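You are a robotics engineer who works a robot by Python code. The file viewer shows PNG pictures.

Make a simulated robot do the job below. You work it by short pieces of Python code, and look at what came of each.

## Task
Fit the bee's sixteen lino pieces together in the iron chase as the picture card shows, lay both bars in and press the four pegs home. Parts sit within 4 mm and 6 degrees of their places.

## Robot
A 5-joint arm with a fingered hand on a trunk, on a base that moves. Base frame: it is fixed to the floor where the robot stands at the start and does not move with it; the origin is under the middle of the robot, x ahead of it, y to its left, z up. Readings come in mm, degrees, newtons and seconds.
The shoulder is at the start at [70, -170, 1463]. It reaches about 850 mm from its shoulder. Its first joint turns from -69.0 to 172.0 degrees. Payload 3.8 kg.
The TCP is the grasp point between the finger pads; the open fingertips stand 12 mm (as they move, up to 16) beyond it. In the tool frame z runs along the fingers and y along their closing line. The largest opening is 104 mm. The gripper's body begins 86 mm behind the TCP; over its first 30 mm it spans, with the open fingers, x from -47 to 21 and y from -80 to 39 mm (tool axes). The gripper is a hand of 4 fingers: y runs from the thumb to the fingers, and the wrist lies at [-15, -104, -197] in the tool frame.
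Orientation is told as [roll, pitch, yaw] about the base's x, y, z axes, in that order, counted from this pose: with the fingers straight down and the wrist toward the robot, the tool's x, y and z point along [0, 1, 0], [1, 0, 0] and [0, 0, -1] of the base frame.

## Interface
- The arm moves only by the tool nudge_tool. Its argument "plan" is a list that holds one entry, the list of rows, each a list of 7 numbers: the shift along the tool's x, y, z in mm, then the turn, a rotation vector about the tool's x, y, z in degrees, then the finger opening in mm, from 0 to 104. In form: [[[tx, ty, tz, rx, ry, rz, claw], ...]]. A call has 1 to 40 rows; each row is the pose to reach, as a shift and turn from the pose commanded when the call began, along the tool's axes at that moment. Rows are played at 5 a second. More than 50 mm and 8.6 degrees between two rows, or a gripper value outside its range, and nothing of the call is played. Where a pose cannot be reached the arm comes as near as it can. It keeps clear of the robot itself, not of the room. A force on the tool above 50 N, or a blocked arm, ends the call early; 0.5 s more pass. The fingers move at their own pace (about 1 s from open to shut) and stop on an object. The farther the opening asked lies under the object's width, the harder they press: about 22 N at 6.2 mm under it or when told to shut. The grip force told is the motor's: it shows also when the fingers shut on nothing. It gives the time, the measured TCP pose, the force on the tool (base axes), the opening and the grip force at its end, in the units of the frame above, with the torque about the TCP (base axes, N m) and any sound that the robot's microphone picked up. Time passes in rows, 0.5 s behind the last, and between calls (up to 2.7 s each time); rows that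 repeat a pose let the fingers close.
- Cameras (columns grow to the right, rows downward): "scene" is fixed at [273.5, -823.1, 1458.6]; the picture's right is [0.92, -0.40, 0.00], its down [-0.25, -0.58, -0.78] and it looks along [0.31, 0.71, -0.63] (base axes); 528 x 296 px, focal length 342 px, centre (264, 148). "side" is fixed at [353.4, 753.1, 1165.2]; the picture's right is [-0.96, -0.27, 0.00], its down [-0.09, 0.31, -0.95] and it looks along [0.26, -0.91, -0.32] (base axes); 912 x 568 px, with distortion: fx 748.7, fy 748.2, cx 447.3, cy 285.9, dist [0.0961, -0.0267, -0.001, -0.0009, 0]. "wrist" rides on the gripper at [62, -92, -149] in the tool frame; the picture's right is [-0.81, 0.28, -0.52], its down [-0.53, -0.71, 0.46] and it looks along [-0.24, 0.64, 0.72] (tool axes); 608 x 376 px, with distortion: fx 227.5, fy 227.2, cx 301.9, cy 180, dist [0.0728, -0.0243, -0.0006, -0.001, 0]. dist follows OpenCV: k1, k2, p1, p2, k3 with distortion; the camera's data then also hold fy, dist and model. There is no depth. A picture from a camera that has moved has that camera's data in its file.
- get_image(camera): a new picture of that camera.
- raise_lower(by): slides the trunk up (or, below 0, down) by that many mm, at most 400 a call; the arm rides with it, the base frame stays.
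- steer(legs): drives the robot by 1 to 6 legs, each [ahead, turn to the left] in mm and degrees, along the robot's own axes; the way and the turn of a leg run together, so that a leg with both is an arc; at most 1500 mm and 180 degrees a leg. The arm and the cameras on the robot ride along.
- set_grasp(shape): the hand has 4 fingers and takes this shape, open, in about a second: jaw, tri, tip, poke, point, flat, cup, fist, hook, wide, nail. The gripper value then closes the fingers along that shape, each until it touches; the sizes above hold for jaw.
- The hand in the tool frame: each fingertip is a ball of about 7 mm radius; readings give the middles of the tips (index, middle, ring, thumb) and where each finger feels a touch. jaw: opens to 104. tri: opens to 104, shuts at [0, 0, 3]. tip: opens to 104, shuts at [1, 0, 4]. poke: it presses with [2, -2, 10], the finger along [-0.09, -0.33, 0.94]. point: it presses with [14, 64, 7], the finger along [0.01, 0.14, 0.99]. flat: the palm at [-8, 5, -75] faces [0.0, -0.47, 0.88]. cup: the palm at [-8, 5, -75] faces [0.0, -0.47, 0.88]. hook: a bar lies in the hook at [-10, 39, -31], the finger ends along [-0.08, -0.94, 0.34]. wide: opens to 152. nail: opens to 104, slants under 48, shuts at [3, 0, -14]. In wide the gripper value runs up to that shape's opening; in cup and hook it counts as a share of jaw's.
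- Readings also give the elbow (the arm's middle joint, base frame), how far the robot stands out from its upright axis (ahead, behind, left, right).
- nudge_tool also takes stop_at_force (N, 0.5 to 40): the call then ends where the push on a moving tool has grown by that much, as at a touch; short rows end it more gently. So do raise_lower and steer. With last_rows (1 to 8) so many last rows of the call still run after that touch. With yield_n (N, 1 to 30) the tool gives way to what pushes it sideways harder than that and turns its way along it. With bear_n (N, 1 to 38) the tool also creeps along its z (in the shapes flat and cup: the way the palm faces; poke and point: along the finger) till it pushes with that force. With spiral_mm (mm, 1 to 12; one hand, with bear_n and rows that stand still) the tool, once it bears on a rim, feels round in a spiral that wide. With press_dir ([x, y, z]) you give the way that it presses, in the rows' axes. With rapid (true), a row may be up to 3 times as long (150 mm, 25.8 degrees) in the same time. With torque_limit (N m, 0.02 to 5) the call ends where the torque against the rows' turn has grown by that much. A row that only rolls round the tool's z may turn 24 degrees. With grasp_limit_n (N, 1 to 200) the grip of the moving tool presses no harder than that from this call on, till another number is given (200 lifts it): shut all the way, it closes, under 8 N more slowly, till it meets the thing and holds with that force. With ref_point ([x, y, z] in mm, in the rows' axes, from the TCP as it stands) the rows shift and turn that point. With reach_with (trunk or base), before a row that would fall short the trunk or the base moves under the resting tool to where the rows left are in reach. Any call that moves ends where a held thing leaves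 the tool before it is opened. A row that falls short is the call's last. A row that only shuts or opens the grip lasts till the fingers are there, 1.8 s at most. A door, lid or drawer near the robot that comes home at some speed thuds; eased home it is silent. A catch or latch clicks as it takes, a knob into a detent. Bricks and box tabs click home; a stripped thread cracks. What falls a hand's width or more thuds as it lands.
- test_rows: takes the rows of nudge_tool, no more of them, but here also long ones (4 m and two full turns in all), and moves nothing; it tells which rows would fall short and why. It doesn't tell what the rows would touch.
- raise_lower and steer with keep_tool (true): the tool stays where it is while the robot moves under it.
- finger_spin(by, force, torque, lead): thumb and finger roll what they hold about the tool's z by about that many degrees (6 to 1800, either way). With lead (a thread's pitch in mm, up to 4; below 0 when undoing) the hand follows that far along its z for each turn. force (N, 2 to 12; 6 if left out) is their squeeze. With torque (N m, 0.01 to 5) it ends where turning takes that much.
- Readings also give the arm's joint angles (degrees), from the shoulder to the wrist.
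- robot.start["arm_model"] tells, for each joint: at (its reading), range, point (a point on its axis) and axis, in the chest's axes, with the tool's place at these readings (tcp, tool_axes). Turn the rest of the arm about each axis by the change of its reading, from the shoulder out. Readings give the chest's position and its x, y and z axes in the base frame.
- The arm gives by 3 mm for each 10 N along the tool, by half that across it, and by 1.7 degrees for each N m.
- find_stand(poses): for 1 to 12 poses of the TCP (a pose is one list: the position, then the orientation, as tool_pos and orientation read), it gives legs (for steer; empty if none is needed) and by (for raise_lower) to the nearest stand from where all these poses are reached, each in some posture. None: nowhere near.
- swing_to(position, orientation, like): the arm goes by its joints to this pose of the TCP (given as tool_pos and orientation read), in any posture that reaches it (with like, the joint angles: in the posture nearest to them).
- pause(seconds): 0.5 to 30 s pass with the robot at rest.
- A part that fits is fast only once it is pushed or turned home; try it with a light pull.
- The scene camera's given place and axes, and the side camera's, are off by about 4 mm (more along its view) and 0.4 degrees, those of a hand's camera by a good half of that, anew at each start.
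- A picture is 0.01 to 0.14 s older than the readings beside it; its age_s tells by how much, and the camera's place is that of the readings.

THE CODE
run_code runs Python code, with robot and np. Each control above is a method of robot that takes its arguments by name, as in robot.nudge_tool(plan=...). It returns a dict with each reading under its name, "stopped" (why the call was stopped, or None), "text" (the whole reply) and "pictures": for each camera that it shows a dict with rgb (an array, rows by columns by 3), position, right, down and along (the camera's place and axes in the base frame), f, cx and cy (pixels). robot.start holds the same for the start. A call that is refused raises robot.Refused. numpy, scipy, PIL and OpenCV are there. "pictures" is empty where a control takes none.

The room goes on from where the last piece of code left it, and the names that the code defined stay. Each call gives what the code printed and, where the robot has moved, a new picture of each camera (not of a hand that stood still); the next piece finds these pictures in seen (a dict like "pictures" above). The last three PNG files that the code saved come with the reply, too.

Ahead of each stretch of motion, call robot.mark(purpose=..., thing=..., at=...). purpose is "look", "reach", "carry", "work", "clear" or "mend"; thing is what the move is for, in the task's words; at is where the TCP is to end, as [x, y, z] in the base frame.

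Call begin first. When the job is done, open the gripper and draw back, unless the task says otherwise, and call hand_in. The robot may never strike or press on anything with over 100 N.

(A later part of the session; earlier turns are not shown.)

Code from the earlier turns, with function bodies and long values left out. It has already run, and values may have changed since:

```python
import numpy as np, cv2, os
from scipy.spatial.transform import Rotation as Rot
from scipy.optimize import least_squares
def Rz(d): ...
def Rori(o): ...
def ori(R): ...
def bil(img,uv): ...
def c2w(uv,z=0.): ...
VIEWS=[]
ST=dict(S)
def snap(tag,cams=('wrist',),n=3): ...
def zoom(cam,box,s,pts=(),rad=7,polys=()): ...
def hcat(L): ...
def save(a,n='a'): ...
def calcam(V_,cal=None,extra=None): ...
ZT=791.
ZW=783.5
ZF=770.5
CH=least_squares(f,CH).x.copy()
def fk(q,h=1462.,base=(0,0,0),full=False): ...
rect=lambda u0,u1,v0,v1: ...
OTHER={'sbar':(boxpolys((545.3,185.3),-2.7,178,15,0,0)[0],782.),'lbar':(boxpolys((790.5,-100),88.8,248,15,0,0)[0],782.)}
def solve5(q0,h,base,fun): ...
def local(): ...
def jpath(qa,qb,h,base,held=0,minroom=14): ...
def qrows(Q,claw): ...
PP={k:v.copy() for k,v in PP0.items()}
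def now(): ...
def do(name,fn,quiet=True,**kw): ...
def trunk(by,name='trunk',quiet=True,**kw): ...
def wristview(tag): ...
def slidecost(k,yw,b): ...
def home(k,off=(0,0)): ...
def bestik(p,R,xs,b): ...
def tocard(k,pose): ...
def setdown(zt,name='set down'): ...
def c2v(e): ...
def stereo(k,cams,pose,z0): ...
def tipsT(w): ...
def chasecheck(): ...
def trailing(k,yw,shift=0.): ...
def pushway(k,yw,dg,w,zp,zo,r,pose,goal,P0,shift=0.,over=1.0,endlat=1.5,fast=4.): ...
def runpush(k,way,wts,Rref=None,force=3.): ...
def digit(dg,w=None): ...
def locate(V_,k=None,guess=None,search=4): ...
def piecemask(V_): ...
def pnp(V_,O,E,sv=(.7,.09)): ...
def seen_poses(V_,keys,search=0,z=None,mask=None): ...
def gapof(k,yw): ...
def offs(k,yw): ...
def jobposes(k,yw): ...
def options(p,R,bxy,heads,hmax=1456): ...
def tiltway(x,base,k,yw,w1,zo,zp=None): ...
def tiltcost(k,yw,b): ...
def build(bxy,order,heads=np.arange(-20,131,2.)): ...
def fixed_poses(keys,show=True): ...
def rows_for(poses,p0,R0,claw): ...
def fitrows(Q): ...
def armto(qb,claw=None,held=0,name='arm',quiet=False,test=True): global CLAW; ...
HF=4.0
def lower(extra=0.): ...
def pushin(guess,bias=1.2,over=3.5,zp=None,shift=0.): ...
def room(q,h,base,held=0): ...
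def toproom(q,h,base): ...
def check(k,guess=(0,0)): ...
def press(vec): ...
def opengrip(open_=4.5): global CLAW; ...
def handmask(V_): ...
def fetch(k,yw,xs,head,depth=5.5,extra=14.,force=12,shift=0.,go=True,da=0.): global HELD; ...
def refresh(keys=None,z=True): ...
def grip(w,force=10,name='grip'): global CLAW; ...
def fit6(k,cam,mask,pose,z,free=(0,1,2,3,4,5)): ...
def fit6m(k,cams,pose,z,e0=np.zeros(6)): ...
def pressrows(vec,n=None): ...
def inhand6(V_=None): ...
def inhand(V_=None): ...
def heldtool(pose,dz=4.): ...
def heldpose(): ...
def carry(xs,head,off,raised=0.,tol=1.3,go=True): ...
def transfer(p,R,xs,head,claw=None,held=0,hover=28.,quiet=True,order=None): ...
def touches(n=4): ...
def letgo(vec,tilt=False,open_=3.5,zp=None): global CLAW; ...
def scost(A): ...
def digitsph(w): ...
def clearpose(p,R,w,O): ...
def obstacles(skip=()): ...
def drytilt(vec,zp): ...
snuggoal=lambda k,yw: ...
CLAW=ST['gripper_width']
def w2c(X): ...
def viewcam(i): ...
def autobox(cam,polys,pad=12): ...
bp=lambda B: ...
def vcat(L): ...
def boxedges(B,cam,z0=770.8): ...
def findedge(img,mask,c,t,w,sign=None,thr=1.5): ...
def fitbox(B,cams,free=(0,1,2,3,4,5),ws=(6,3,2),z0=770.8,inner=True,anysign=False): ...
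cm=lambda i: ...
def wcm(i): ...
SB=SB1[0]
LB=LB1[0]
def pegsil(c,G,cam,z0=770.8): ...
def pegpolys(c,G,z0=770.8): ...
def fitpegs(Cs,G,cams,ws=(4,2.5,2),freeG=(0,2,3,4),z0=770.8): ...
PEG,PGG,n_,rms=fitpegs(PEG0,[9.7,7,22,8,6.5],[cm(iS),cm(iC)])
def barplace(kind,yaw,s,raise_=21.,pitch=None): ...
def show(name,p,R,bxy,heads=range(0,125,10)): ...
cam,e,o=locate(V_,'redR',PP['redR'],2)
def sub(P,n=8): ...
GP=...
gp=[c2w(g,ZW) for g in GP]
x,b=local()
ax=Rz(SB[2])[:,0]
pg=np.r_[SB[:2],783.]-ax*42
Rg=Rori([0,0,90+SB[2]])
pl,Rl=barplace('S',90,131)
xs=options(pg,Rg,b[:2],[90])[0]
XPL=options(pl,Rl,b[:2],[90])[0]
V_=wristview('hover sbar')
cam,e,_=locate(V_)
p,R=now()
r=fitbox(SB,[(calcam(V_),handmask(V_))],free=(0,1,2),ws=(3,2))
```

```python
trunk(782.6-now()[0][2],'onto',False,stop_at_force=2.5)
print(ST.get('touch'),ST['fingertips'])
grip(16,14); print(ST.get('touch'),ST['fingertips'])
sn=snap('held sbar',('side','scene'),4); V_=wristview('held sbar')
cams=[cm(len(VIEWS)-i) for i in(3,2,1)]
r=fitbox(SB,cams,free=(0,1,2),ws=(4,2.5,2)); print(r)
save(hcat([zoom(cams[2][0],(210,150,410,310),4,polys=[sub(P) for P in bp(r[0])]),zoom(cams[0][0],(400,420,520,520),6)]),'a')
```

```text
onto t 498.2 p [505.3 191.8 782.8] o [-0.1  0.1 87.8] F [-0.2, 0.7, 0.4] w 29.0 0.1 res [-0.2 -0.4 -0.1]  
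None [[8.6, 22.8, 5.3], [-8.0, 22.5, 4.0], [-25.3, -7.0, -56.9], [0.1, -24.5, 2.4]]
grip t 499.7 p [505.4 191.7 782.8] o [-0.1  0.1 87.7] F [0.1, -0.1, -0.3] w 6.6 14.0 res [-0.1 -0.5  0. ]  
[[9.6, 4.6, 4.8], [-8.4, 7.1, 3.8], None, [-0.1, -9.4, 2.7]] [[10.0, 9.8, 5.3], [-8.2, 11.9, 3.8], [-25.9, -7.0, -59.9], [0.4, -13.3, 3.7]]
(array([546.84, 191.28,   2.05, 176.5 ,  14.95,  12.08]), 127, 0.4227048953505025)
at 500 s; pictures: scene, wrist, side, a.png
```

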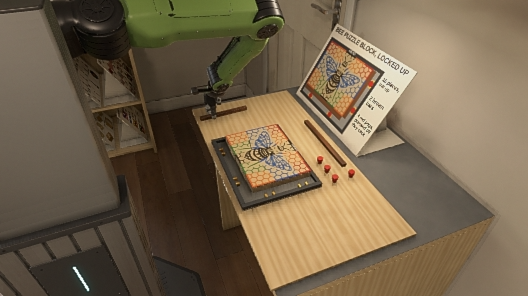

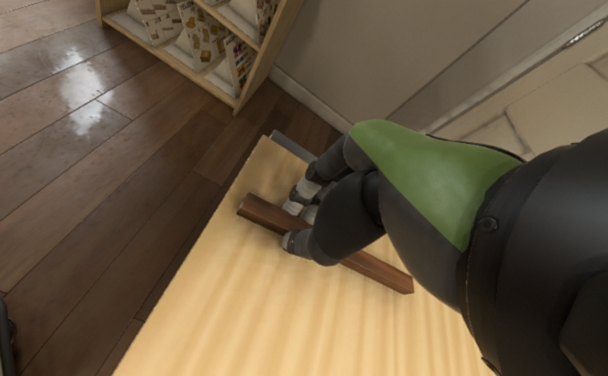

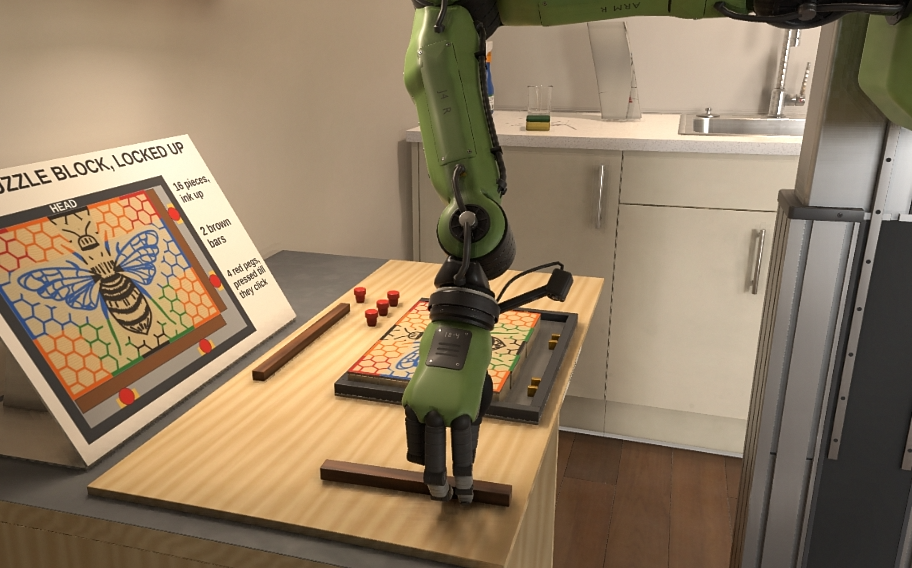

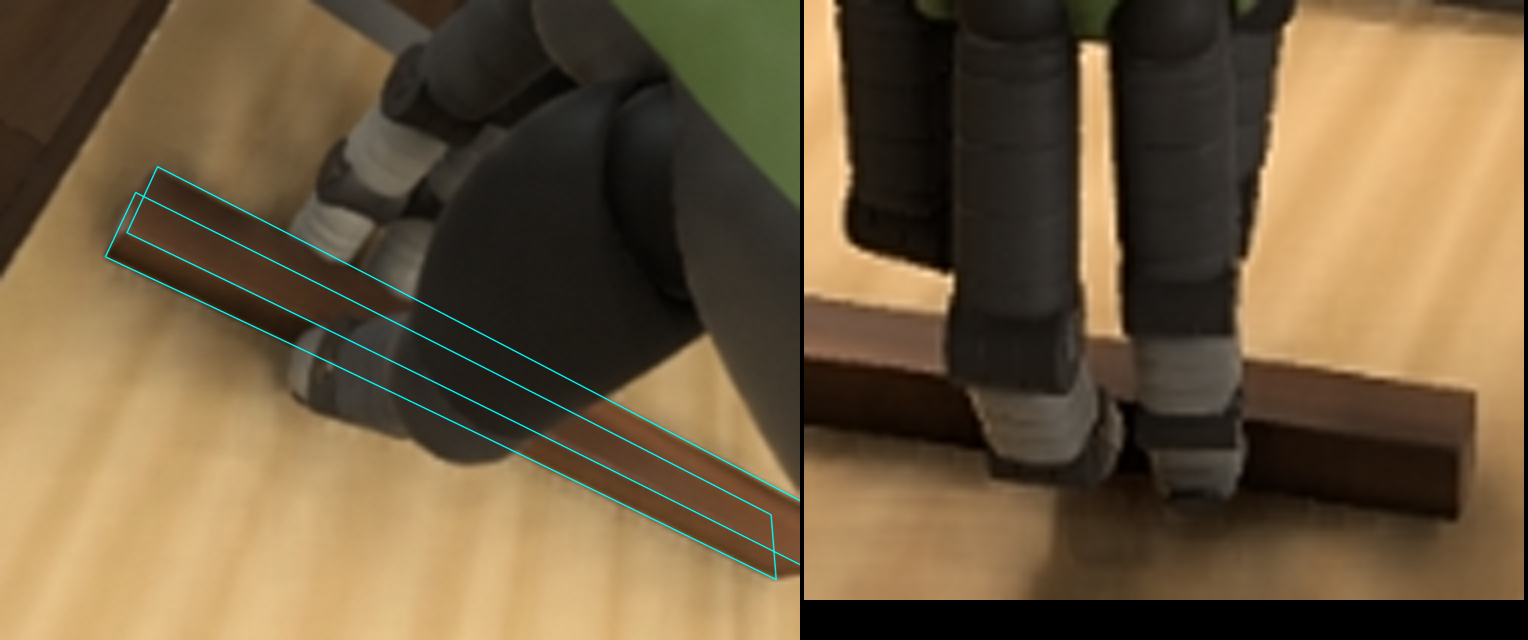

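```python
def barV(c,R,d):
    P=np.array([(-1,-1),(1,-1),(1,1),(-1,1)])*d[:2]/2
    return np.vstack([np.c_[P,np.full(4,d[2]/2)],np.c_[P,np.full(4,-d[2]/2)]])@R.T+c
BF=[(0,1,2,3),(4,5,6,7),(0,1,5,4),(1,2,6,5),(2,3,7,6),(3,0,4,7)]
def visedges(V,cam):
    c=V.mean(0); E={}
    for f in BF:
        m=V[list(f)].mean(0); v=(cam.C-m)@(m-c)>0
        for i in range(4): E.setdefault(tuple(sorted((f[i],f[(i+1)%4]))),[]).append(v)
    return [(e,sum(v)) for e,v in E.items() if any(v)]
def hidden(X,cam,O):
    """is the ray to X blocked by a prism?"""
    s=np.linspace(1.2,60,40)[:,None]; d=cam.C-X; Y=X+d/np.linalg.norm(d)*s
    for P,z in O:
        y=Y[Y[:,2]<z]
        if len(y):
            e=np.roll(P[:,:2],-1,0)-P[:,:2]; cr=e[None,:,0]*(y[:,None,1]-P[None,:,1])-e[None,:,1]*(y[:,None,0]-P[None,:,0])
            if ((cr>0).all(1)|(cr<0).all(1)).any(): return True
    return False
def occl():
    O=obstacles(); return [(c2w(rect(-.6,247.7,-.6,179.5)),ZT+HF)]+[O[n] for n in('wT','wB','wL','wR')]+[(c2w(g),ZW) for g in GP]
def coledge(img,mask,c,t,w,thr=1.2):
    n=np.array([-t[1],t[0]]); ts=np.arange(-w,w+.01,.25); P=c+ts[None,:,None]*n+np.arange(-1,2)[:,None,None]*t; H,W=mask.shape
    if P.min()<2 or P[...,0].max()>W-3 or P[...,1].max()>H-3 or mask[P[...,1].round().astype(int),P[...,0].round().astype(int)].any(): return None
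    g=np.linalg.norm(np.gradient(bil(img,P).mean(0),axis=0),axis=1)/1.73; i=(g*(1-.35*(ts/w)**2)).argmax()
    if g[i]<thr or i<2 or i>len(g)-3: return None
    gg=np.maximum(g-.5*g[i],0)*(np.abs(ts-ts[i])<1.3); return c+n*(gg@ts)/gg.sum(),n
def fitbar(c,R,d,cams,ws=(5,3,2,1.5),sig=(4,4,4,4,4,4),occ=(),piv=None):
    """6-dof fit of a bar; turns about piv, in the bar's axes"""
    c0,R0=c.copy(),R.copy(); piv=c0 if piv is None else piv; x=np.zeros(6)
    def pose(x):
        M=R0@Rot.from_rotvec(x[3:],degrees=True).as_matrix()@R0.T; return piv+M@(c0-piv)+R0@x[:3],M@R0
    for w in ws:
        obs=[]; V=barV(*pose(x),d)
        for ci,(cam,mask) in enumerate(cams):
            img=cam.img.astype(np.float32)
            for (a,b),nv in visedges(V,cam):
                if nv==2 and w>2: continue
                L=np.linalg.norm(V[a]-V[b])
                for s in (np.linspace(.03,.97,22) if L>40 else (.25,.42,.58,.75)):
                    X=V[a]+(V[b]-V[a])*s; Y=(X-cam.C)@cam.R.T
                    if Y[2]<20 or np.hypot(Y[0],Y[1])>1.65*Y[2] or hidden(X,cam,occ): continue
                    u=cam.proj(X); t=cam.proj(X+(V[b]-V[a])/L)-u; t/=np.linalg.norm(t); r=coledge(img,mask,u,t,w*(.6 if cam.img.shape[1]<560 and w>2 else 1))
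                    if r: obs.append((ci,a,b,s,*r[0],*r[1]))
        A=np.array(obs); I=A[:,:3].astype(int)
        def res(x):
            V=barV(*pose(x),d); X=V[I[:,1]]+(V[I[:,2]]-V[I[:,1]])*A[:,3:4]; out=[]
            for ci,(cam,_) in enumerate(cams):
                m=I[:,0]==ci
                if m.any(): out.append(((cam.proj(X[m])-A[m,4:6])*A[m,6:8]).sum(1))
            return np.concatenate(out+[.6*x/sig])
        r=least_squares(res,x,loss='soft_l1',f_scale=.35); x=r.x
    return pose(x),x,np.bincount(I[:,0],minlength=len(cams)),float(np.median(np.abs(r.fun)))
def barpolys(c,R,d): V=barV(c,R,d); return [sub(V[:4]),sub(V[4:]),V[[0,3,7,4]],V[[1,2,6,5]]]
def allcams(tag,loc=False):
    snap(tag,('side','scene'),4); V_=wristview(tag); n=len(VIEWS); return [cm(n-3),cm(n-2),wcm(n-1) if loc else cm(n-1)]
def showbar(cams,c,R,d,name='a',poly=True):
    P=barpolys(c,R,d); ims=[]
    for cam,_ in cams:
        X=np.vstack(P); Y=(X-cam.C)@cam.R.T; X=X[(Y[:,2]>20)&(np.hypot(Y[:,0],Y[:,1])<1.65*Y[:,2])]; bx=np.array(autobox(cam,[X],8)); s=int(max(1,min(620/(bx[2]-bx[0]),700/(bx[3]-bx[1]))))
        Pv=[]
        for p_ in P:
            Y=(p_-cam.C)@cam.R.T; ok=(Y[:,2]>20)&(np.hypot(Y[:,0],Y[:,1])<1.65*Y[:,2])
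            if ok.sum()>1: Pv.append(p_[ok])
        ims.append(zoom(cam,bx,s,polys=Pv if poly else ()))
    save(hcat(ims),name)
SBv=np.array([176.6,15.1,12.]); LBv=np.array([248.,15.,12.])
p,R=now(); BAR=dict(kind='S',d=SBv,c=R.T@(np.r_[r[0][:2],776.8]-p),R=R.T@Rz(r[0][2]))
def barnow(): p,R=now(); return p+R@BAR['c'],R@BAR['R']
def barupd(cams,occ=(),sig=(2,2,2,3,4,3),ws=(5,3,2,1.5)):
    p,R=now(); (c,Rb),x_,n,res=fitbar(*barnow(),BAR['d'],cams,ws,sig,occ,p+R@[0,0,3.7]); print('bar moved in the hand',x_.round(1),n,round(res,2)); BAR['c']=R.T@(c-p); BAR['R']=R.T@Rb
    return c,Rb
pl,Rl=barplace('S',90,131); robot.mark(purpose='carry',thing='the short bar',at=pl.round().tolist())
x,b=local(); print(x,XPL,'trunk needed',XPL[5]+862-pl[2])
trunk(XPL[5]+862-pl[2]-x[5],'up',False); print(ST.get('touch'))
cams=allcams('lifted sbar'); c,Rb=barupd(cams); print(BAR['c'],Rot.from_matrix(Rb).as_euler('xyz',degrees=True)); showbar(cams,c,Rb,BAR['d'])
```

```text
[ -53.2    89.9   109.6   -21.1    91.7  1226.07] [ -60.46   40.46   53.01   47.36   46.42 1407.67   90.      0.16] trunk needed 1461.7219144170563
up t 503.0 p [ 504.4  191.5 1018.2] o [ 0.1  0.1 87.5] F [0.3, 0.4, -0.1] w 6.6 13.8 res [0.2 0.8 0.7]  
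[[9.5, 4.9, 5.2], [-9.9, 5.7, 4.1], None, [0.2, -9.3, 3.2]]
bar moved in the hand [-0.5 -1.1 -1.4 -0.7 -0.4  0.2] [67 66 18] 0.43
[-41.09   0.28   7.15] [-0.73 -0.17  2.06]
at 503 s; pictures: scene, wrist, side, a.png
```

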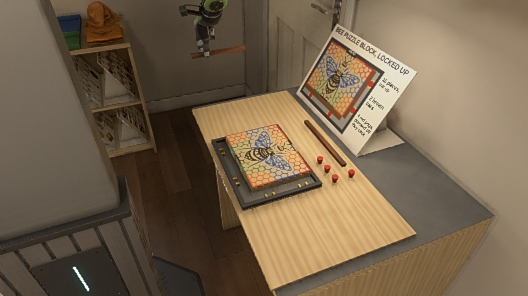

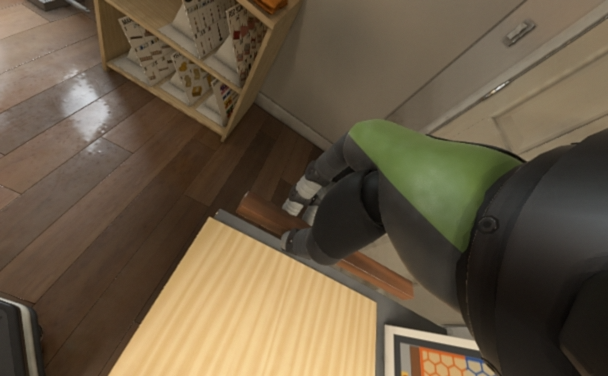

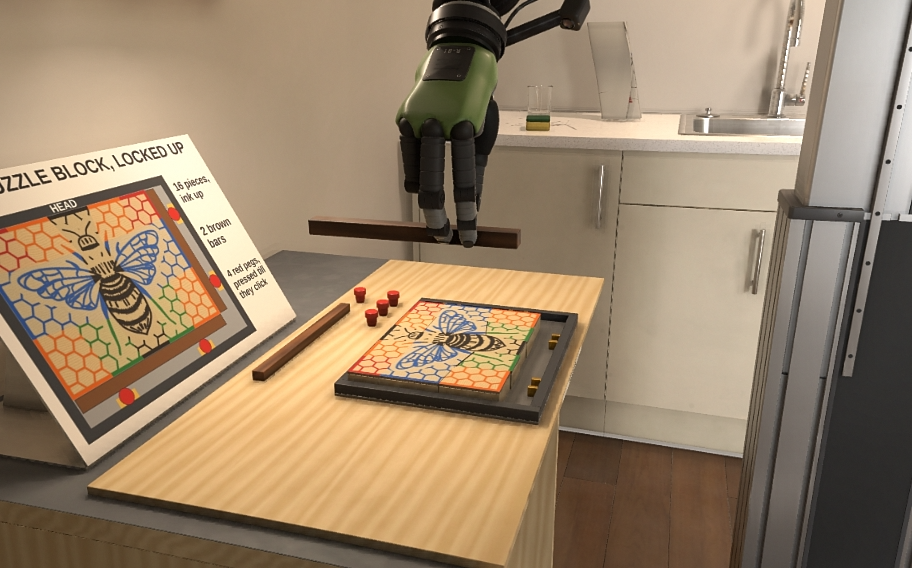

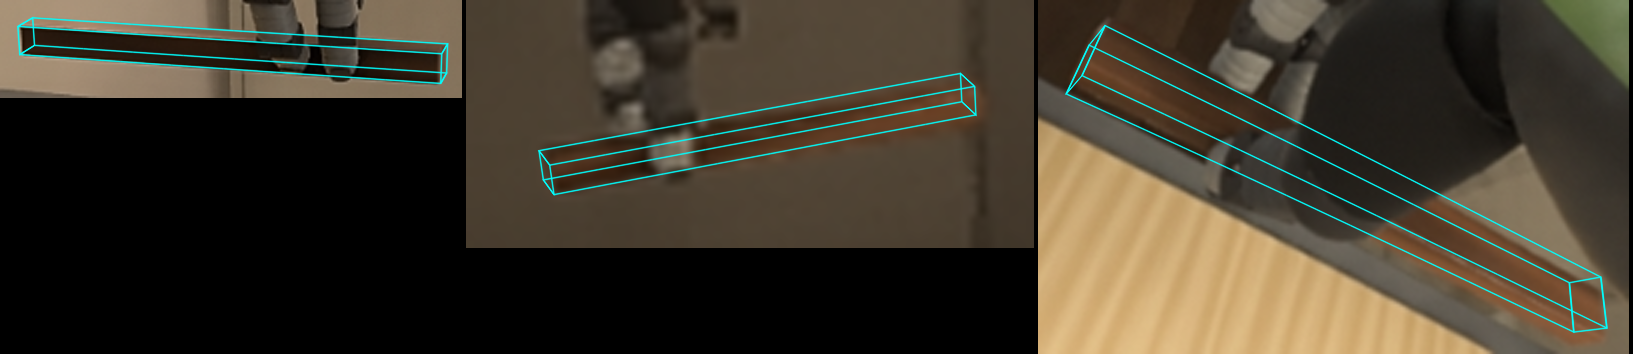

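```python
iH=[i for i,v in enumerate(VIEWS) if v['tag']=='held sbar' and v['name']=='wrist'][0]; HM=handmask(VIEWS[iH])
p,R=now(); BAR.update(c=np.array([-41.4,1.3,6.])); pH,RH=VIEWS[iH]['st']['est'] if 'est' in VIEWS[iH]['st'] else (None,None)
BAR['c']=RH.T@(np.r_[r[0][:2],776.8]-pH); BAR['R']=RH.T@Rz(r[0][2]); BAR0=dict(BAR); print(BAR['c'])
cw=[(cams[2][0],HM)]; c,Rb=barupd(cw,sig=(1,.5,.7,1,3,1),ws=(4,3,2,1.5)); print(BAR['c'],Rot.from_matrix(Rb).as_euler('xyz',degrees=True)); showbar(cw,c,Rb,BAR['d'])
def bargoal(pitch,lat=0.,end=1.8,lift=.3):
    """bar's pose with its wall end on the floor, and the tool's pose for it"""
    d=BAR['d']
    if BAR['kind']=='S': E=c2w(np.array([257.+lat,end]),ZF+lift); ax=c2v((0,-1))
    else: E=c2w(np.array([end,189.6+lat]),ZF+lift); ax=c2v((-1,0))
    Rb=Rz(np.degrees(np.arctan2(ax[1],ax[0])))@Rot.from_euler('y',pitch,degrees=True).as_matrix(); c=E-Rb@[d[0]/2,0,-d[2]/2]
    Rt=Rb@BAR['R'].T; return c-Rt@BAR['c'],Rt,c,Rb
O=obstacles(['sbar'])
for pt in(9,10,10.5,11,12):
    pl,Rl,_,_=bargoal(pt); print(pt,pl.round(1),ori(Rl).round(1),clearpose(pl,Rl,9,O),clearpose(pl,Rl,20,O))
```

```text
[-41.45   1.24   6.11]
bar moved in the hand [-1.6 -0.3 -0.3  0.1 -6.2 -0.6] [22] 0.26
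[-39.92   0.38   1.93] [ 0.09 -5.93  1.24]
9 [ 550.4 -223.7  807. ] [15.   1.1 85.4] [(-4.6, 'obR'), (11.1, 'g4')] [(-4.8, 'obR'), (11.2, 'g4')]
10 [ 551.  -223.8  809.1] [16.   1.2 85.4] [(-2.6, 'obR'), (13.4, 'g4')] [(-2.7, 'obR'), (13.5, 'g4')]
10.5 [ 551.3 -223.8  810.2] [16.5  1.2 85.4] [(-1.5, 'obR'), (14.4, 'obR')] [(-1.7, 'obR'), (14.6, 'g4')]
11 [ 551.6 -223.8  811.3] [17.   1.3 85.5] [(-0.5, 'obR'), (14.9, 'obR')] [(-0.6, 'obR'), (15.7, 'g4')]
12 [ 552.2 -223.8  813.4] [18.   1.3 85.5] [(1.5, 'obR'), (16.1, 'obR')] [(1.4, 'obR'), (17.9, 'g4')]
at 503 s; pictures: a.png
```

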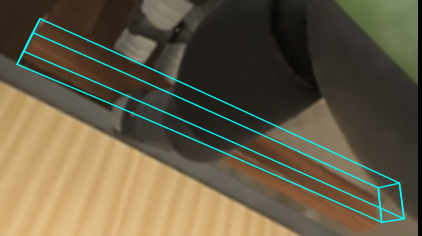

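```python
BAR=dict(BAR0); c,Rb=barnow(); camH=calcam(VIEWS[iH]); camN=cams[2][0]
PH=barpolys(pH+RH@BAR['c'],RH@BAR['R'],BAR['d']); PN=barpolys(c,Rb,BAR['d'])
save(vcat([hcat([zoom(camH,(225,180,305,250),9,polys=PH),zoom(camH,(335,240,425,310),9,polys=PH)]),hcat([zoom(camN,(225,180,305,250),9,polys=PN),zoom(camN,(335,240,425,310),9,polys=PN)])]),'a')
```

```text
at 503 s; pictures: a.png
```

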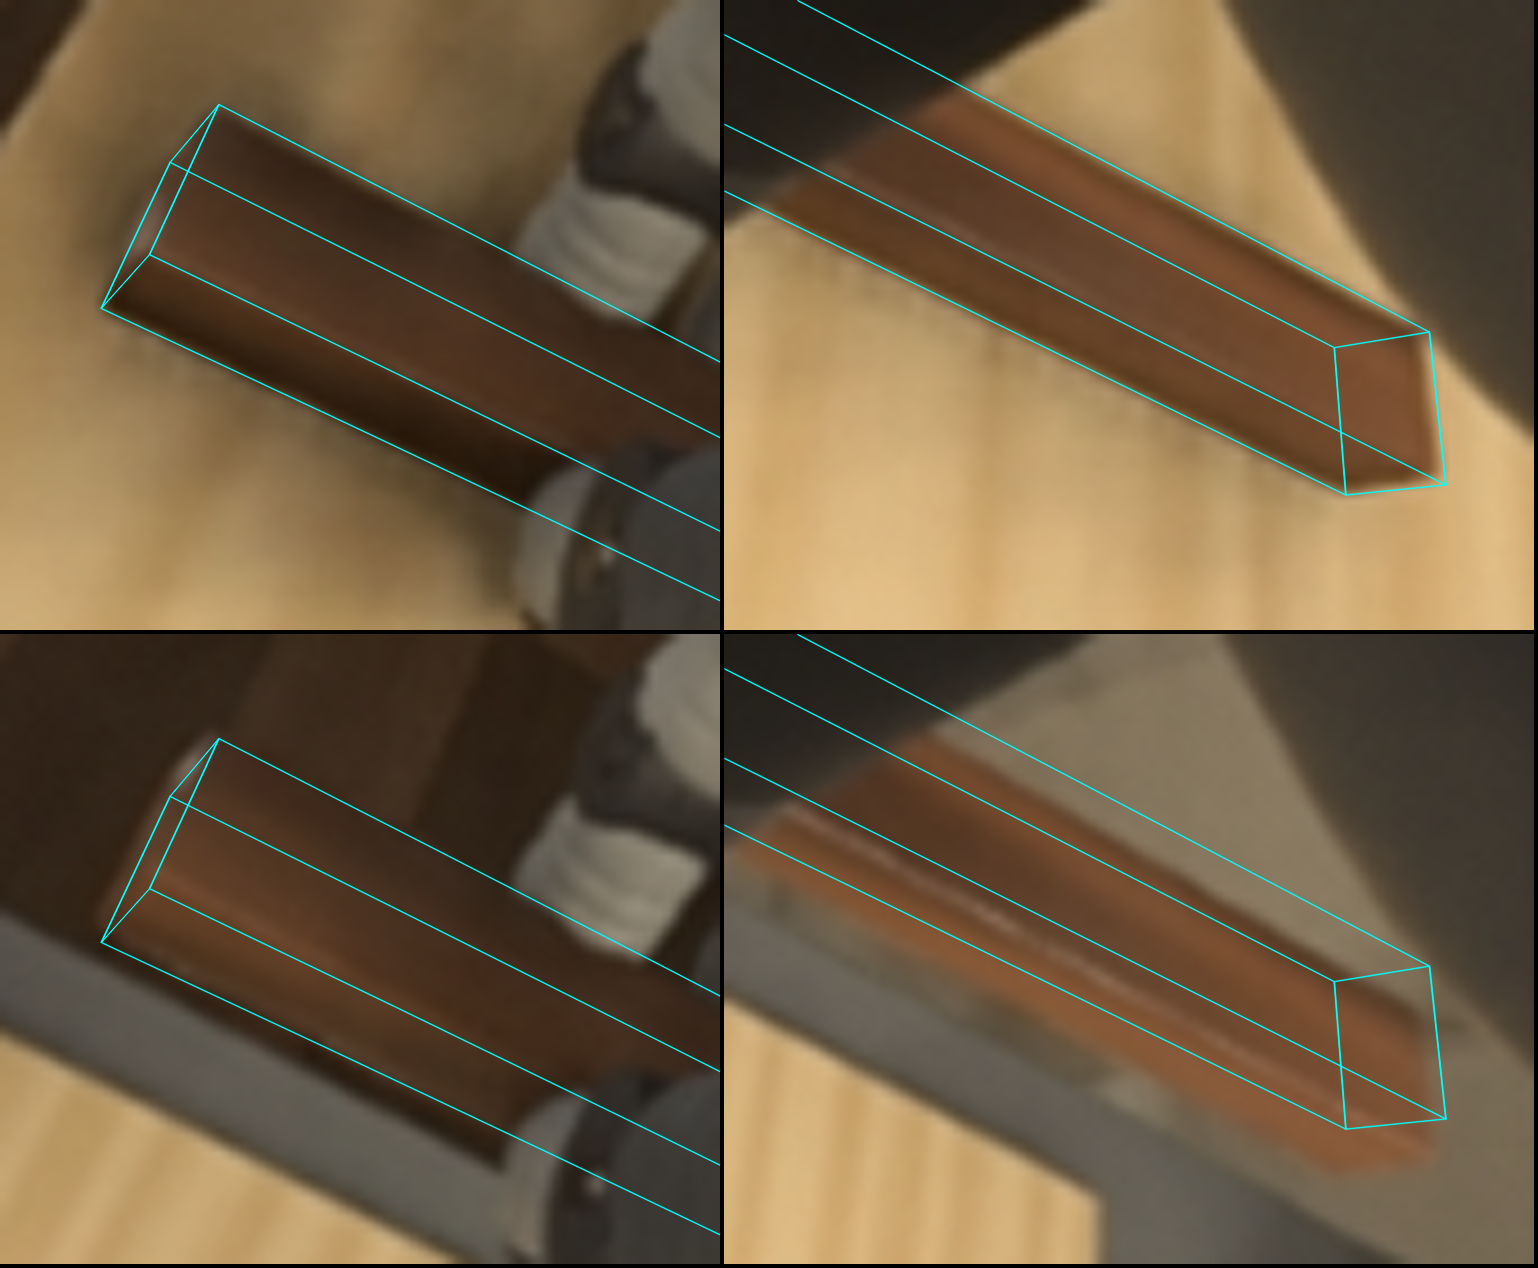

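```python
def barturn(rv):
    M=BAR['R']@Rot.from_rotvec(rv,degrees=True).as_matrix()@BAR['R'].T; pv=np.array([0,0,3.7]); BAR['c']=pv+M@(BAR['c']-pv); BAR['R']=M@BAR['R']
BAR=dict(BAR0); barturn([0,0,-2.]); cw=[(camN,HM)]; c,Rb=barupd(cw,sig=(.5,.3,.3,.5,.6,1),ws=(2,1.5,1.5)); print(BAR['c'],Rot.from_matrix(Rb).as_euler('xyz',degrees=True))
PN=barpolys(c,Rb,BAR['d']); save(hcat([zoom(camN,(225,180,305,250),9,polys=PN),zoom(camN,(335,240,425,310),9,polys=PN)]),'a')
for pt in(10,10.5,11,11.5,12):
    pl,Rl,_,_=bargoal(pt); print(pt,pl.round(1),ori(Rl).round(1),clearpose(pl,Rl,9,O),clearpose(pl,Rl,20,O))
pl,Rl,_,_=bargoal(11.5); x,b=local(); xb=bestik(pl,Rl,XPL,b); print(xb,x); Q,info=jpath(x[:5],xb[:5],x[5],b,1); print(info)
for q in Q:
    p_,R_=fk(q,x[5],b); V=barV(p_+R_@BAR['c'],R_@BAR['R'],BAR['d']); print(p_.round(),ori(R_).round(),V[:,2].min().round(),V[:,0].max().round())
```

```text
bar moved in the hand [-1.2 -0.2 -0.3 -5.   0.2  0.1] [52] 0.28
[-40.24  -0.62   6.37] [-4.99  0.44 -0.07]
10 [ 550.2 -224.2  809.5] [ 9.9 -4.4 85.7] [(-0.3, 'obR'), (11.8, 'g4')] [(0.1, 'obR'), (11.4, 'g4')]
10.5 [ 550.6 -224.2  810.6] [10.4 -4.4 85.7] [(0.7, 'obR'), (12.9, 'g4')] [(1.1, 'obR'), (12.5, 'g4')]
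11 [ 550.9 -224.2  811.6] [10.9 -4.4 85.7] [(1.7, 'obR'), (14.0, 'g4')] [(2.1, 'obR'), (13.6, 'g4')]
11.5 [ 551.2 -224.2  812.7] [11.4 -4.3 85.6] [(2.7, 'obR'), (15.1, 'g4')] [(3.2, 'obR'), (14.7, 'g4')]
12 [ 551.5 -224.2  813.8] [11.9 -4.3 85.6] [(3.8, 'obR'), (15.7, 'obR')] [(4.2, 'obR'), (15.8, 'g4')]
[ -55.44   38.36   43.17   56.68   48.19 1412.79] [ -53.1   89.5  109.7  -21.1   91.6 1462. ]
{'room': 32, 'tilt': 12, 'length': 456, 'rows': 14}
[ 505.  180. 1009.] [ 0.  1. 90.] 995.0 633.0
[506. 156. 992.] [ 1.  2. 94.] 977.0 635.0
[509. 125. 972.] [ 1.  2. 99.] 955.0 637.0
[514.  94. 953.] [  2.   2. 103.] 936.0 640.0
[521.  62. 937.] [  2.   1. 105.] 918.0 646.0
[528.  29. 922.] [  3.   0. 107.] 902.0 653.0
[537.  -4. 909.] [  3.  -1. 107.] 889.0 661.0
[545. -39. 898.] [  3.  -2. 106.] 877.0 669.0
[552. -73. 888.] [  4.  -3. 104.] 866.0 677.0
[ 557. -109.  880.] [  5.  -4. 101.] 856.0 683.0
[ 559. -145.  873.] [ 6. -5. 97.] 846.0 686.0
[ 558. -181.  867.] [ 8. -5. 93.] 836.0 685.0
[ 554. -210.  863.] [10. -5. 88.] 828.0 681.0
[ 551. -224.  862.] [11. -4. 86.] 824.0 677.0
at 503 s; pictures: a.png
```

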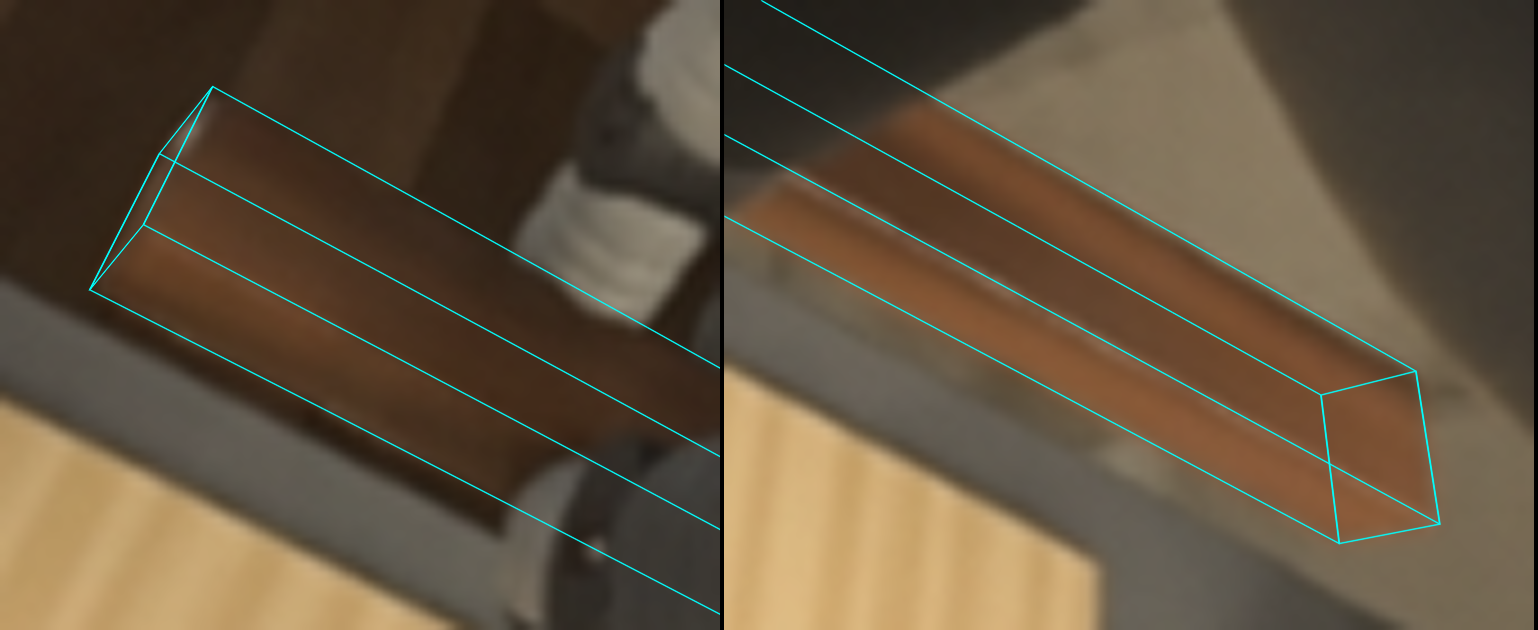

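```python
barturn([3.,0,0]); BAR['c']=BAR['c']+[-.7,0,0]
pl,Rl,cG,RG=bargoal(10.8); x,b=local(); xb=bestik(pl,Rl,XPL,b)
armto(xb[:5],None,1); trunk(pl[2]+27-now()[0][2],'down',False); print(ST.get('touch'))
cams=allcams('over sbar',True); cams[2]=(cams[2][0],HM); OC=occl()
c,Rb=barupd(cams,OC,sig=(1,1,1,2,2,2),ws=(3,2,1.5)); showbar(cams,c,Rb,BAR['d'])
def barends(c,Rb):
    d=BAR['d']; A=c+Rb@[d[0]/2,0,-d[2]/2]; B=c+Rb@[-d[0]/2,0,-d[2]/2]; return np.r_[w2c(A),A[2]-ZF].round(1),np.r_[w2c(B),B[2]-ZF].round(1),Rot.from_matrix(Rb).as_euler('xyz',degrees=True).round(1)
print(barends(c,Rb),barends(cG,RG)); print(locate(VIEWS[-1])[1].round(2))
```

```text
arm t 506.3 {'room': 31, 'tilt': 11, 'length': 455, 'rows': 14} 14 dq 0.2
down t 507.3 p [ 550.6 -224.6  838.9] o [10.3 -1.2 86.4] F [0.6, -0.5, 0.4] w 6.6 14.1 res [ 0.4 -0.7  0.3]  
[[7.7, 5.0, 4.5], [-10.2, 6.2, 3.9], None, [-0.3, -9.1, 3.7]]
bar moved in the hand [ 0.8  1.9 -0.8  0.   0.2  1.2] [68 66 51] 0.22
(array([252.7,   0.6,  26.8]), array([256.9, 174. ,  60. ]), array([ 0.1, 10.8,  0.3])) (array([257. ,   1.8,   0.3]), array([257. , 175.3,  33.4]), array([ 0. , 10.8, -1.1]))
[-0.27  1.33  0.28  0.07  0.06  0.01]
at 507 s; pictures: scene, wrist, side, a.png
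```

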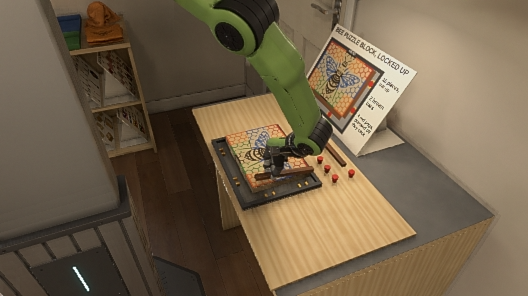

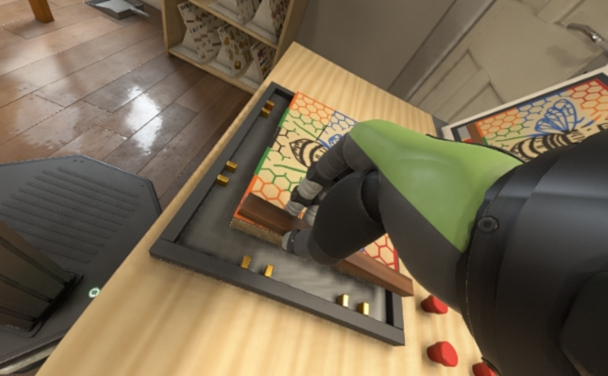

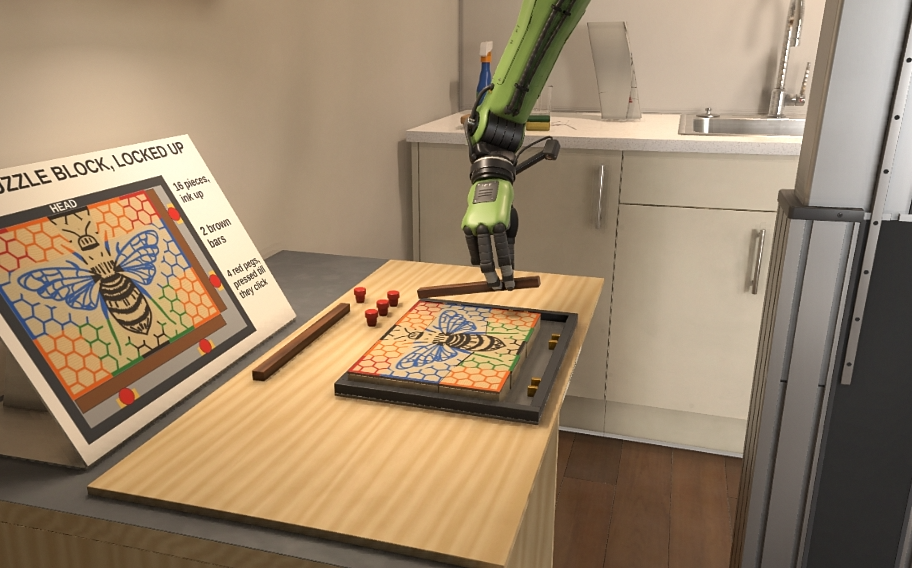

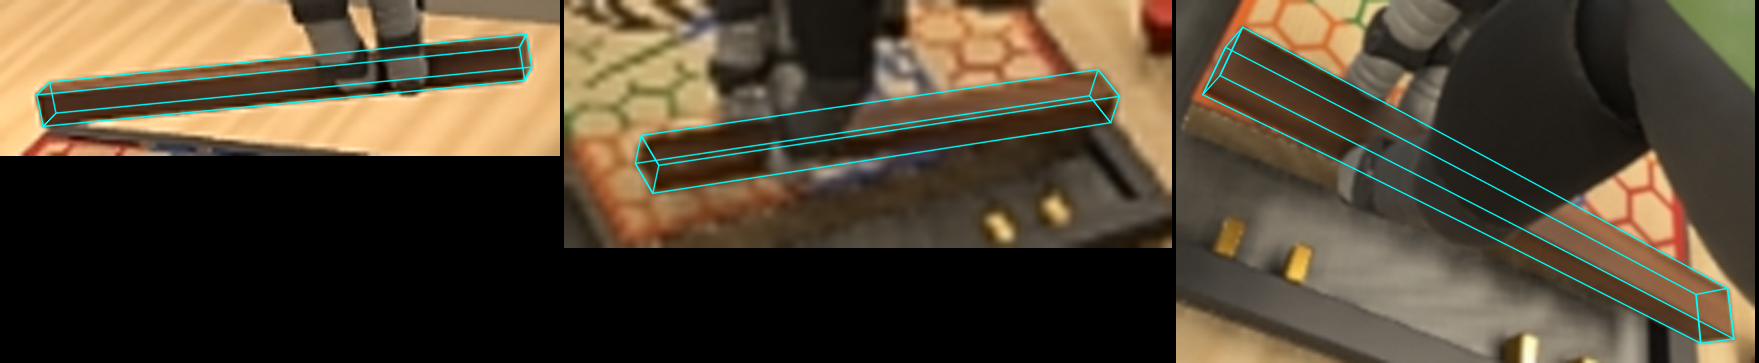

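```python
def bartrim(pitch,lat,end,dz=-1.):
    pl,Rl,cG,RG=bargoal(pitch,lat,end); x,b=local(); p,R=now(); d=BAR['d']; lo=BAR['c']+BAR['R']@[d[0]/2,0,-d[2]/2]; hi=BAR['c']+BAR['R']@[-d[0]/2,0,-d[2]/2]
    A,B=pl+Rl@lo,pl+Rl@hi; ax=(A-B)/np.linalg.norm(A-B); n=np.cross([0,0,1],ax); n/=np.linalg.norm(n)
    def f(p_,R_):
        a,b_=p_+R_@lo-A,p_+R_@hi-B; rv=Rot.from_matrix(R_@Rl.T).as_rotvec(degrees=True)
        return np.r_[10*a[:2],10*(b_@n),3*(b_[2]-a[2]),1.*(rv@ax),.15*(p_[2]-p[2]-dz)]
    q=solve5(x[:5],x[5],b,f); p1,R1=fk(q,x[5],b); print('trim to',barends(p1+R1@BAR['c'],R1@BAR['R']),(p1-p).round(1)); return q
q=bartrim(10.8,.7,2.7); armto(q,name='trim',test=False,quiet=True,held=1)
cams=allcams('over sbar',True); cams[2]=(cams[2][0],HM); c,Rb=barupd(cams,OC,sig=(1,1,1,2,2,2),ws=(3,2,1.5)); print(barends(c,Rb),now()[0]); showbar(cams,c,Rb,BAR['d'])
```

```text
trim to (array([257.7,   2.7,  21.1]), array([257.7, 176.2,  54.2]), array([-0.1, 10.8, -1.1])) [-2.2 -1.9 -5.8]
bar moved in the hand [-0.  -0.2  0.2  0.  -0.2 -0.1] [71 70 55] 0.23
(array([257.8,   4. ,  21.7]), array([257.8, 177.4,  55. ]), array([ 0.2, 10.9, -1. ])) [ 547.15 -226.43  833.65]
at 508 s; pictures: scene, wrist, side, a.png
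```

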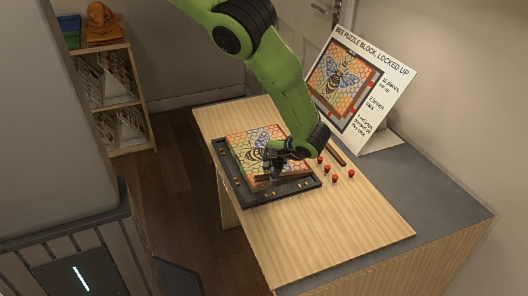

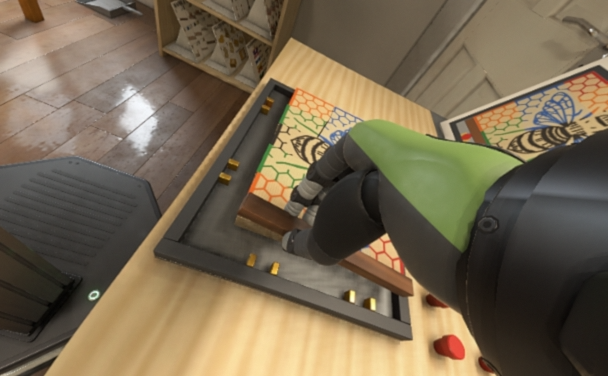

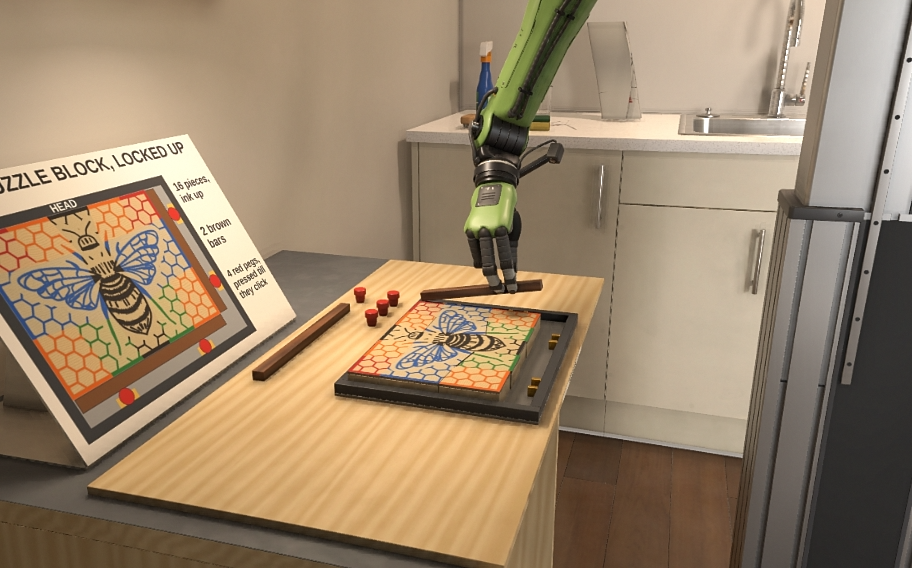

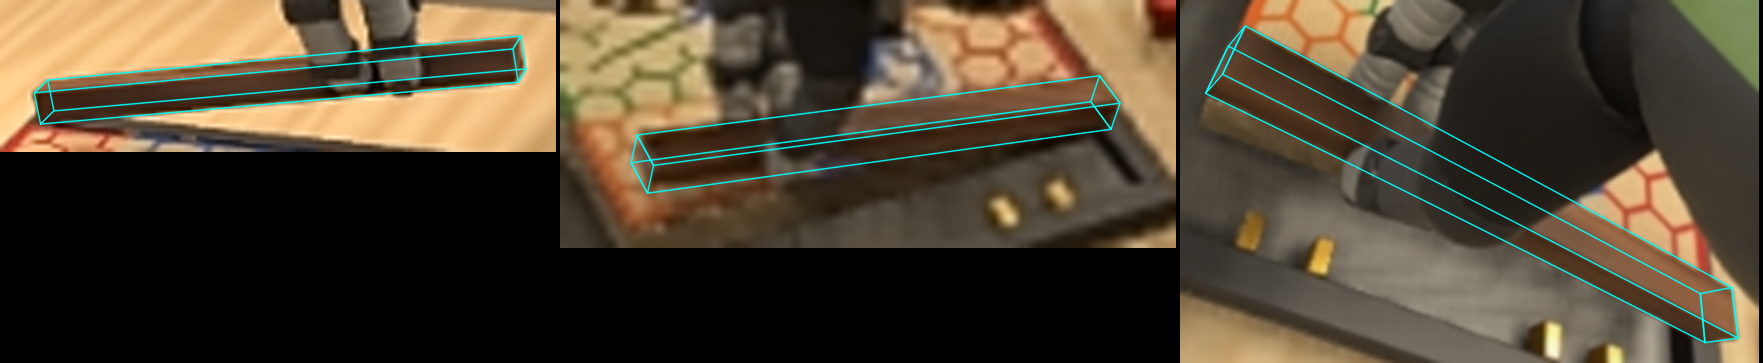

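```python
trunk(-22.6,'set down',False,stop_at_force=2.5); print(ST.get('touch'))
cams=allcams('down sbar',True); cams[2]=(cams[2][0],HM); c,Rb=barupd(cams,OC,sig=(1,1,1,2,2,2),ws=(3,2,1.5)); print(barends(c,Rb),clearpose(*now(),9,O)); showbar(cams,c,Rb,BAR['d'])
```

```text
set down t 509.9 p [ 547.7 -226.2  810.6] o [10.6 -1.3 85.1] F [-0.2, 0.9, 0.2] w 6.6 13.9 res [-0.2 -0.1 -1. ]  
[[7.9, 5.0, 5.5], [-9.8, 5.3, 4.1], None, [-0.2, -9.7, 2.9]]
bar moved in the hand [ 0.1 -0.3 -0.   0.4 -0.6 -0.1] [41 66 54] 0.21
(array([257.8,   3.1,  -0.3]), array([257.7, 176.8,  31.6]), array([ 0.6, 10.4, -1.1])) [(0.0, 'obR'), (13.8, 'g4')]
at 510 s; pictures: scene, wrist, side, a.png
```

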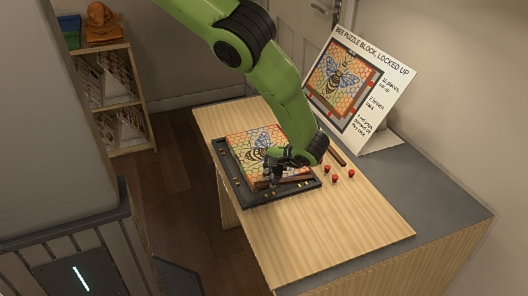

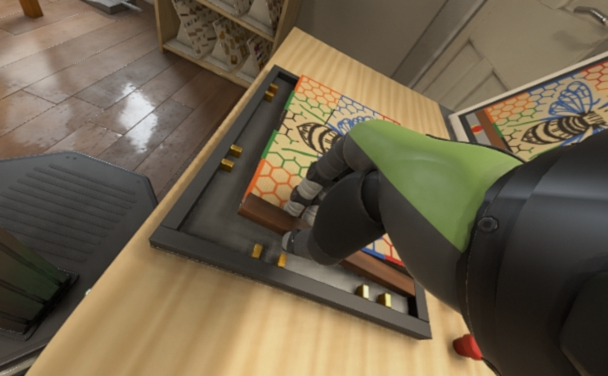

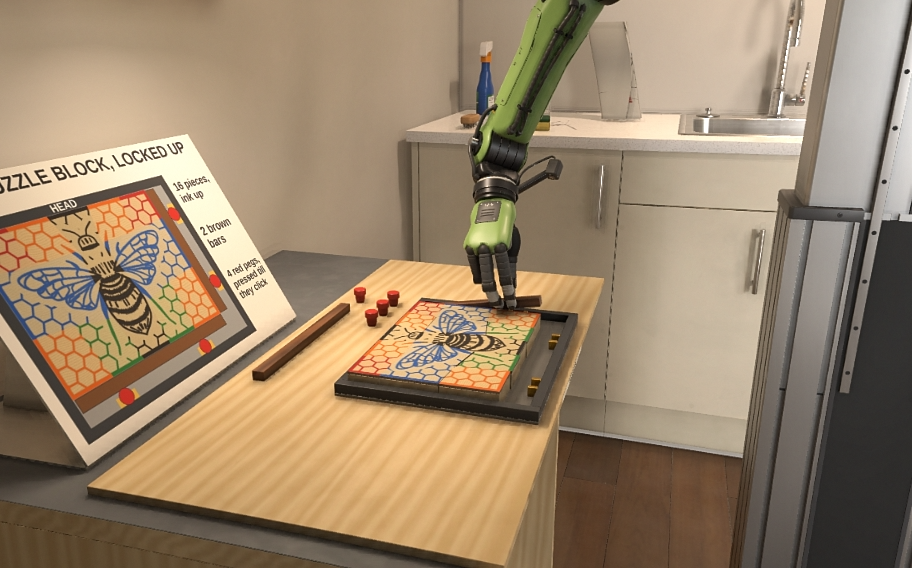

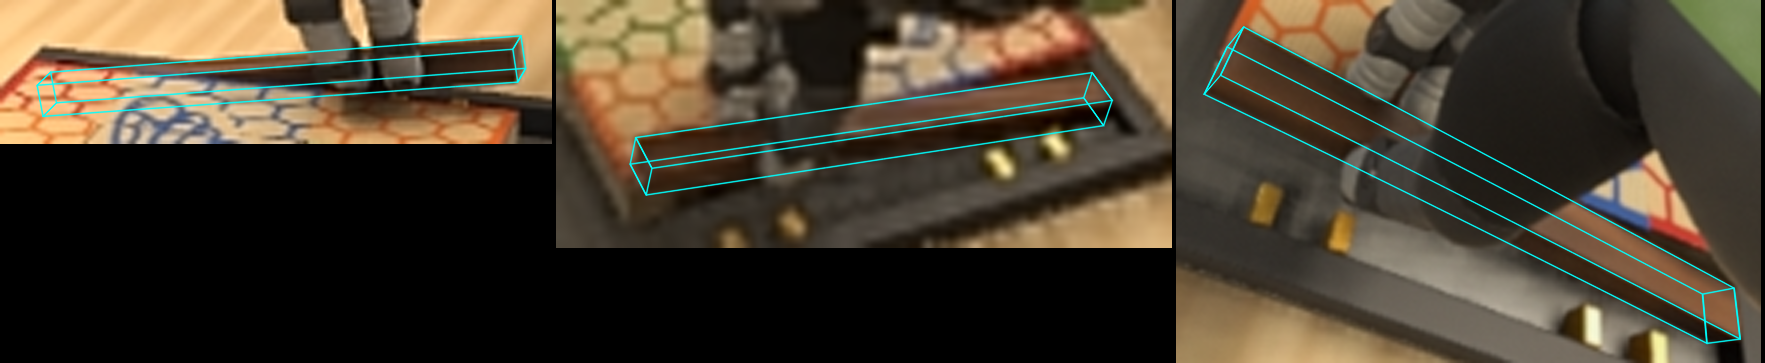

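```python
def barrelease(vec,w1=24.):
    global CLAW
    x,b=local(); p,R=now(); d=BAR['d']; lo=BAR['c']+BAR['R']@[d[0]/2,0,-d[2]/2]; A=p+R@lo+c2v(vec); P=p+c2v(vec)
    def f(p_,R_):
        a=p_+R_@lo-A; rv=Rot.from_matrix(R_@R.T).as_rotvec(degrees=True); return np.r_[10*(p_-P)[:2],10*a[:2],5*(p_[2]-P[2]),3*a[2],rv]
    q=solve5(x[:5],x[5],b,f); p1,R1=fk(q,x[5],b); print('to',barends(p1+R1@BAR['c'],R1@BAR['R']),(p1-p).round(1)); assert abs(p1[2]-p[2])<.7
    rows=qrows(np.array([(x[:5]+q)/2]+[q]*7),[CLAW,CLAW,CLAW,8,12,15.5,19,w1]); t=robot.test_rows(plan=[rows])['text']; assert t.startswith('every row'),t
    do('release',robot.nudge_tool,False,plan=[rows]); CLAW=w1
def barlies(kind,cams,guess=(0,0),name='a'):
    d=SBv if kind=='S' else LBv; c=c2w(np.array((258.,90.) if kind=='S' else (125.,188.))+guess,ZF+6); Rb=Rz(CH[2]+(0 if kind=='S' else 90))
    (c,Rb),x_,n,res=fitbar(c,Rb,d,cams,(4,3,2,1.5),(3,3,1,2,.5,2),occl()); print(kind,'centre',w2c(c).round(1),'height',round(c[2]-ZF-6,1),'turns',x_[3:].round(1),n,round(res,2)); showbar(cams,c,Rb,d,name); return c,Rb
barrelease((-.7,-2.2))
cams=allcams('laid sbar',True); SBP=barlies('S',cams,(-.8,0))
```

```text
to (array([257.1,   0.9,  -0.2]), array([256.7, 174.7,  31.5]), array([ 1.5, 10.4, -1.2])) [ 2.2  0.7 -0. ]
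release t 512.1 p [ 550.6 -225.1  810.2] o [10.6 -1.7 84.7] F [-0.3, -0.4, -0.3] w 22.7 0.1 res [ 0.2 -0.9 -1.2]  
S centre [256.7  90.5] height -0.7 turns [ 0.8  0.1 -0.2] [10 73 44] 0.17
at 512 s; pictures: scene, wrist, side, a.png
```

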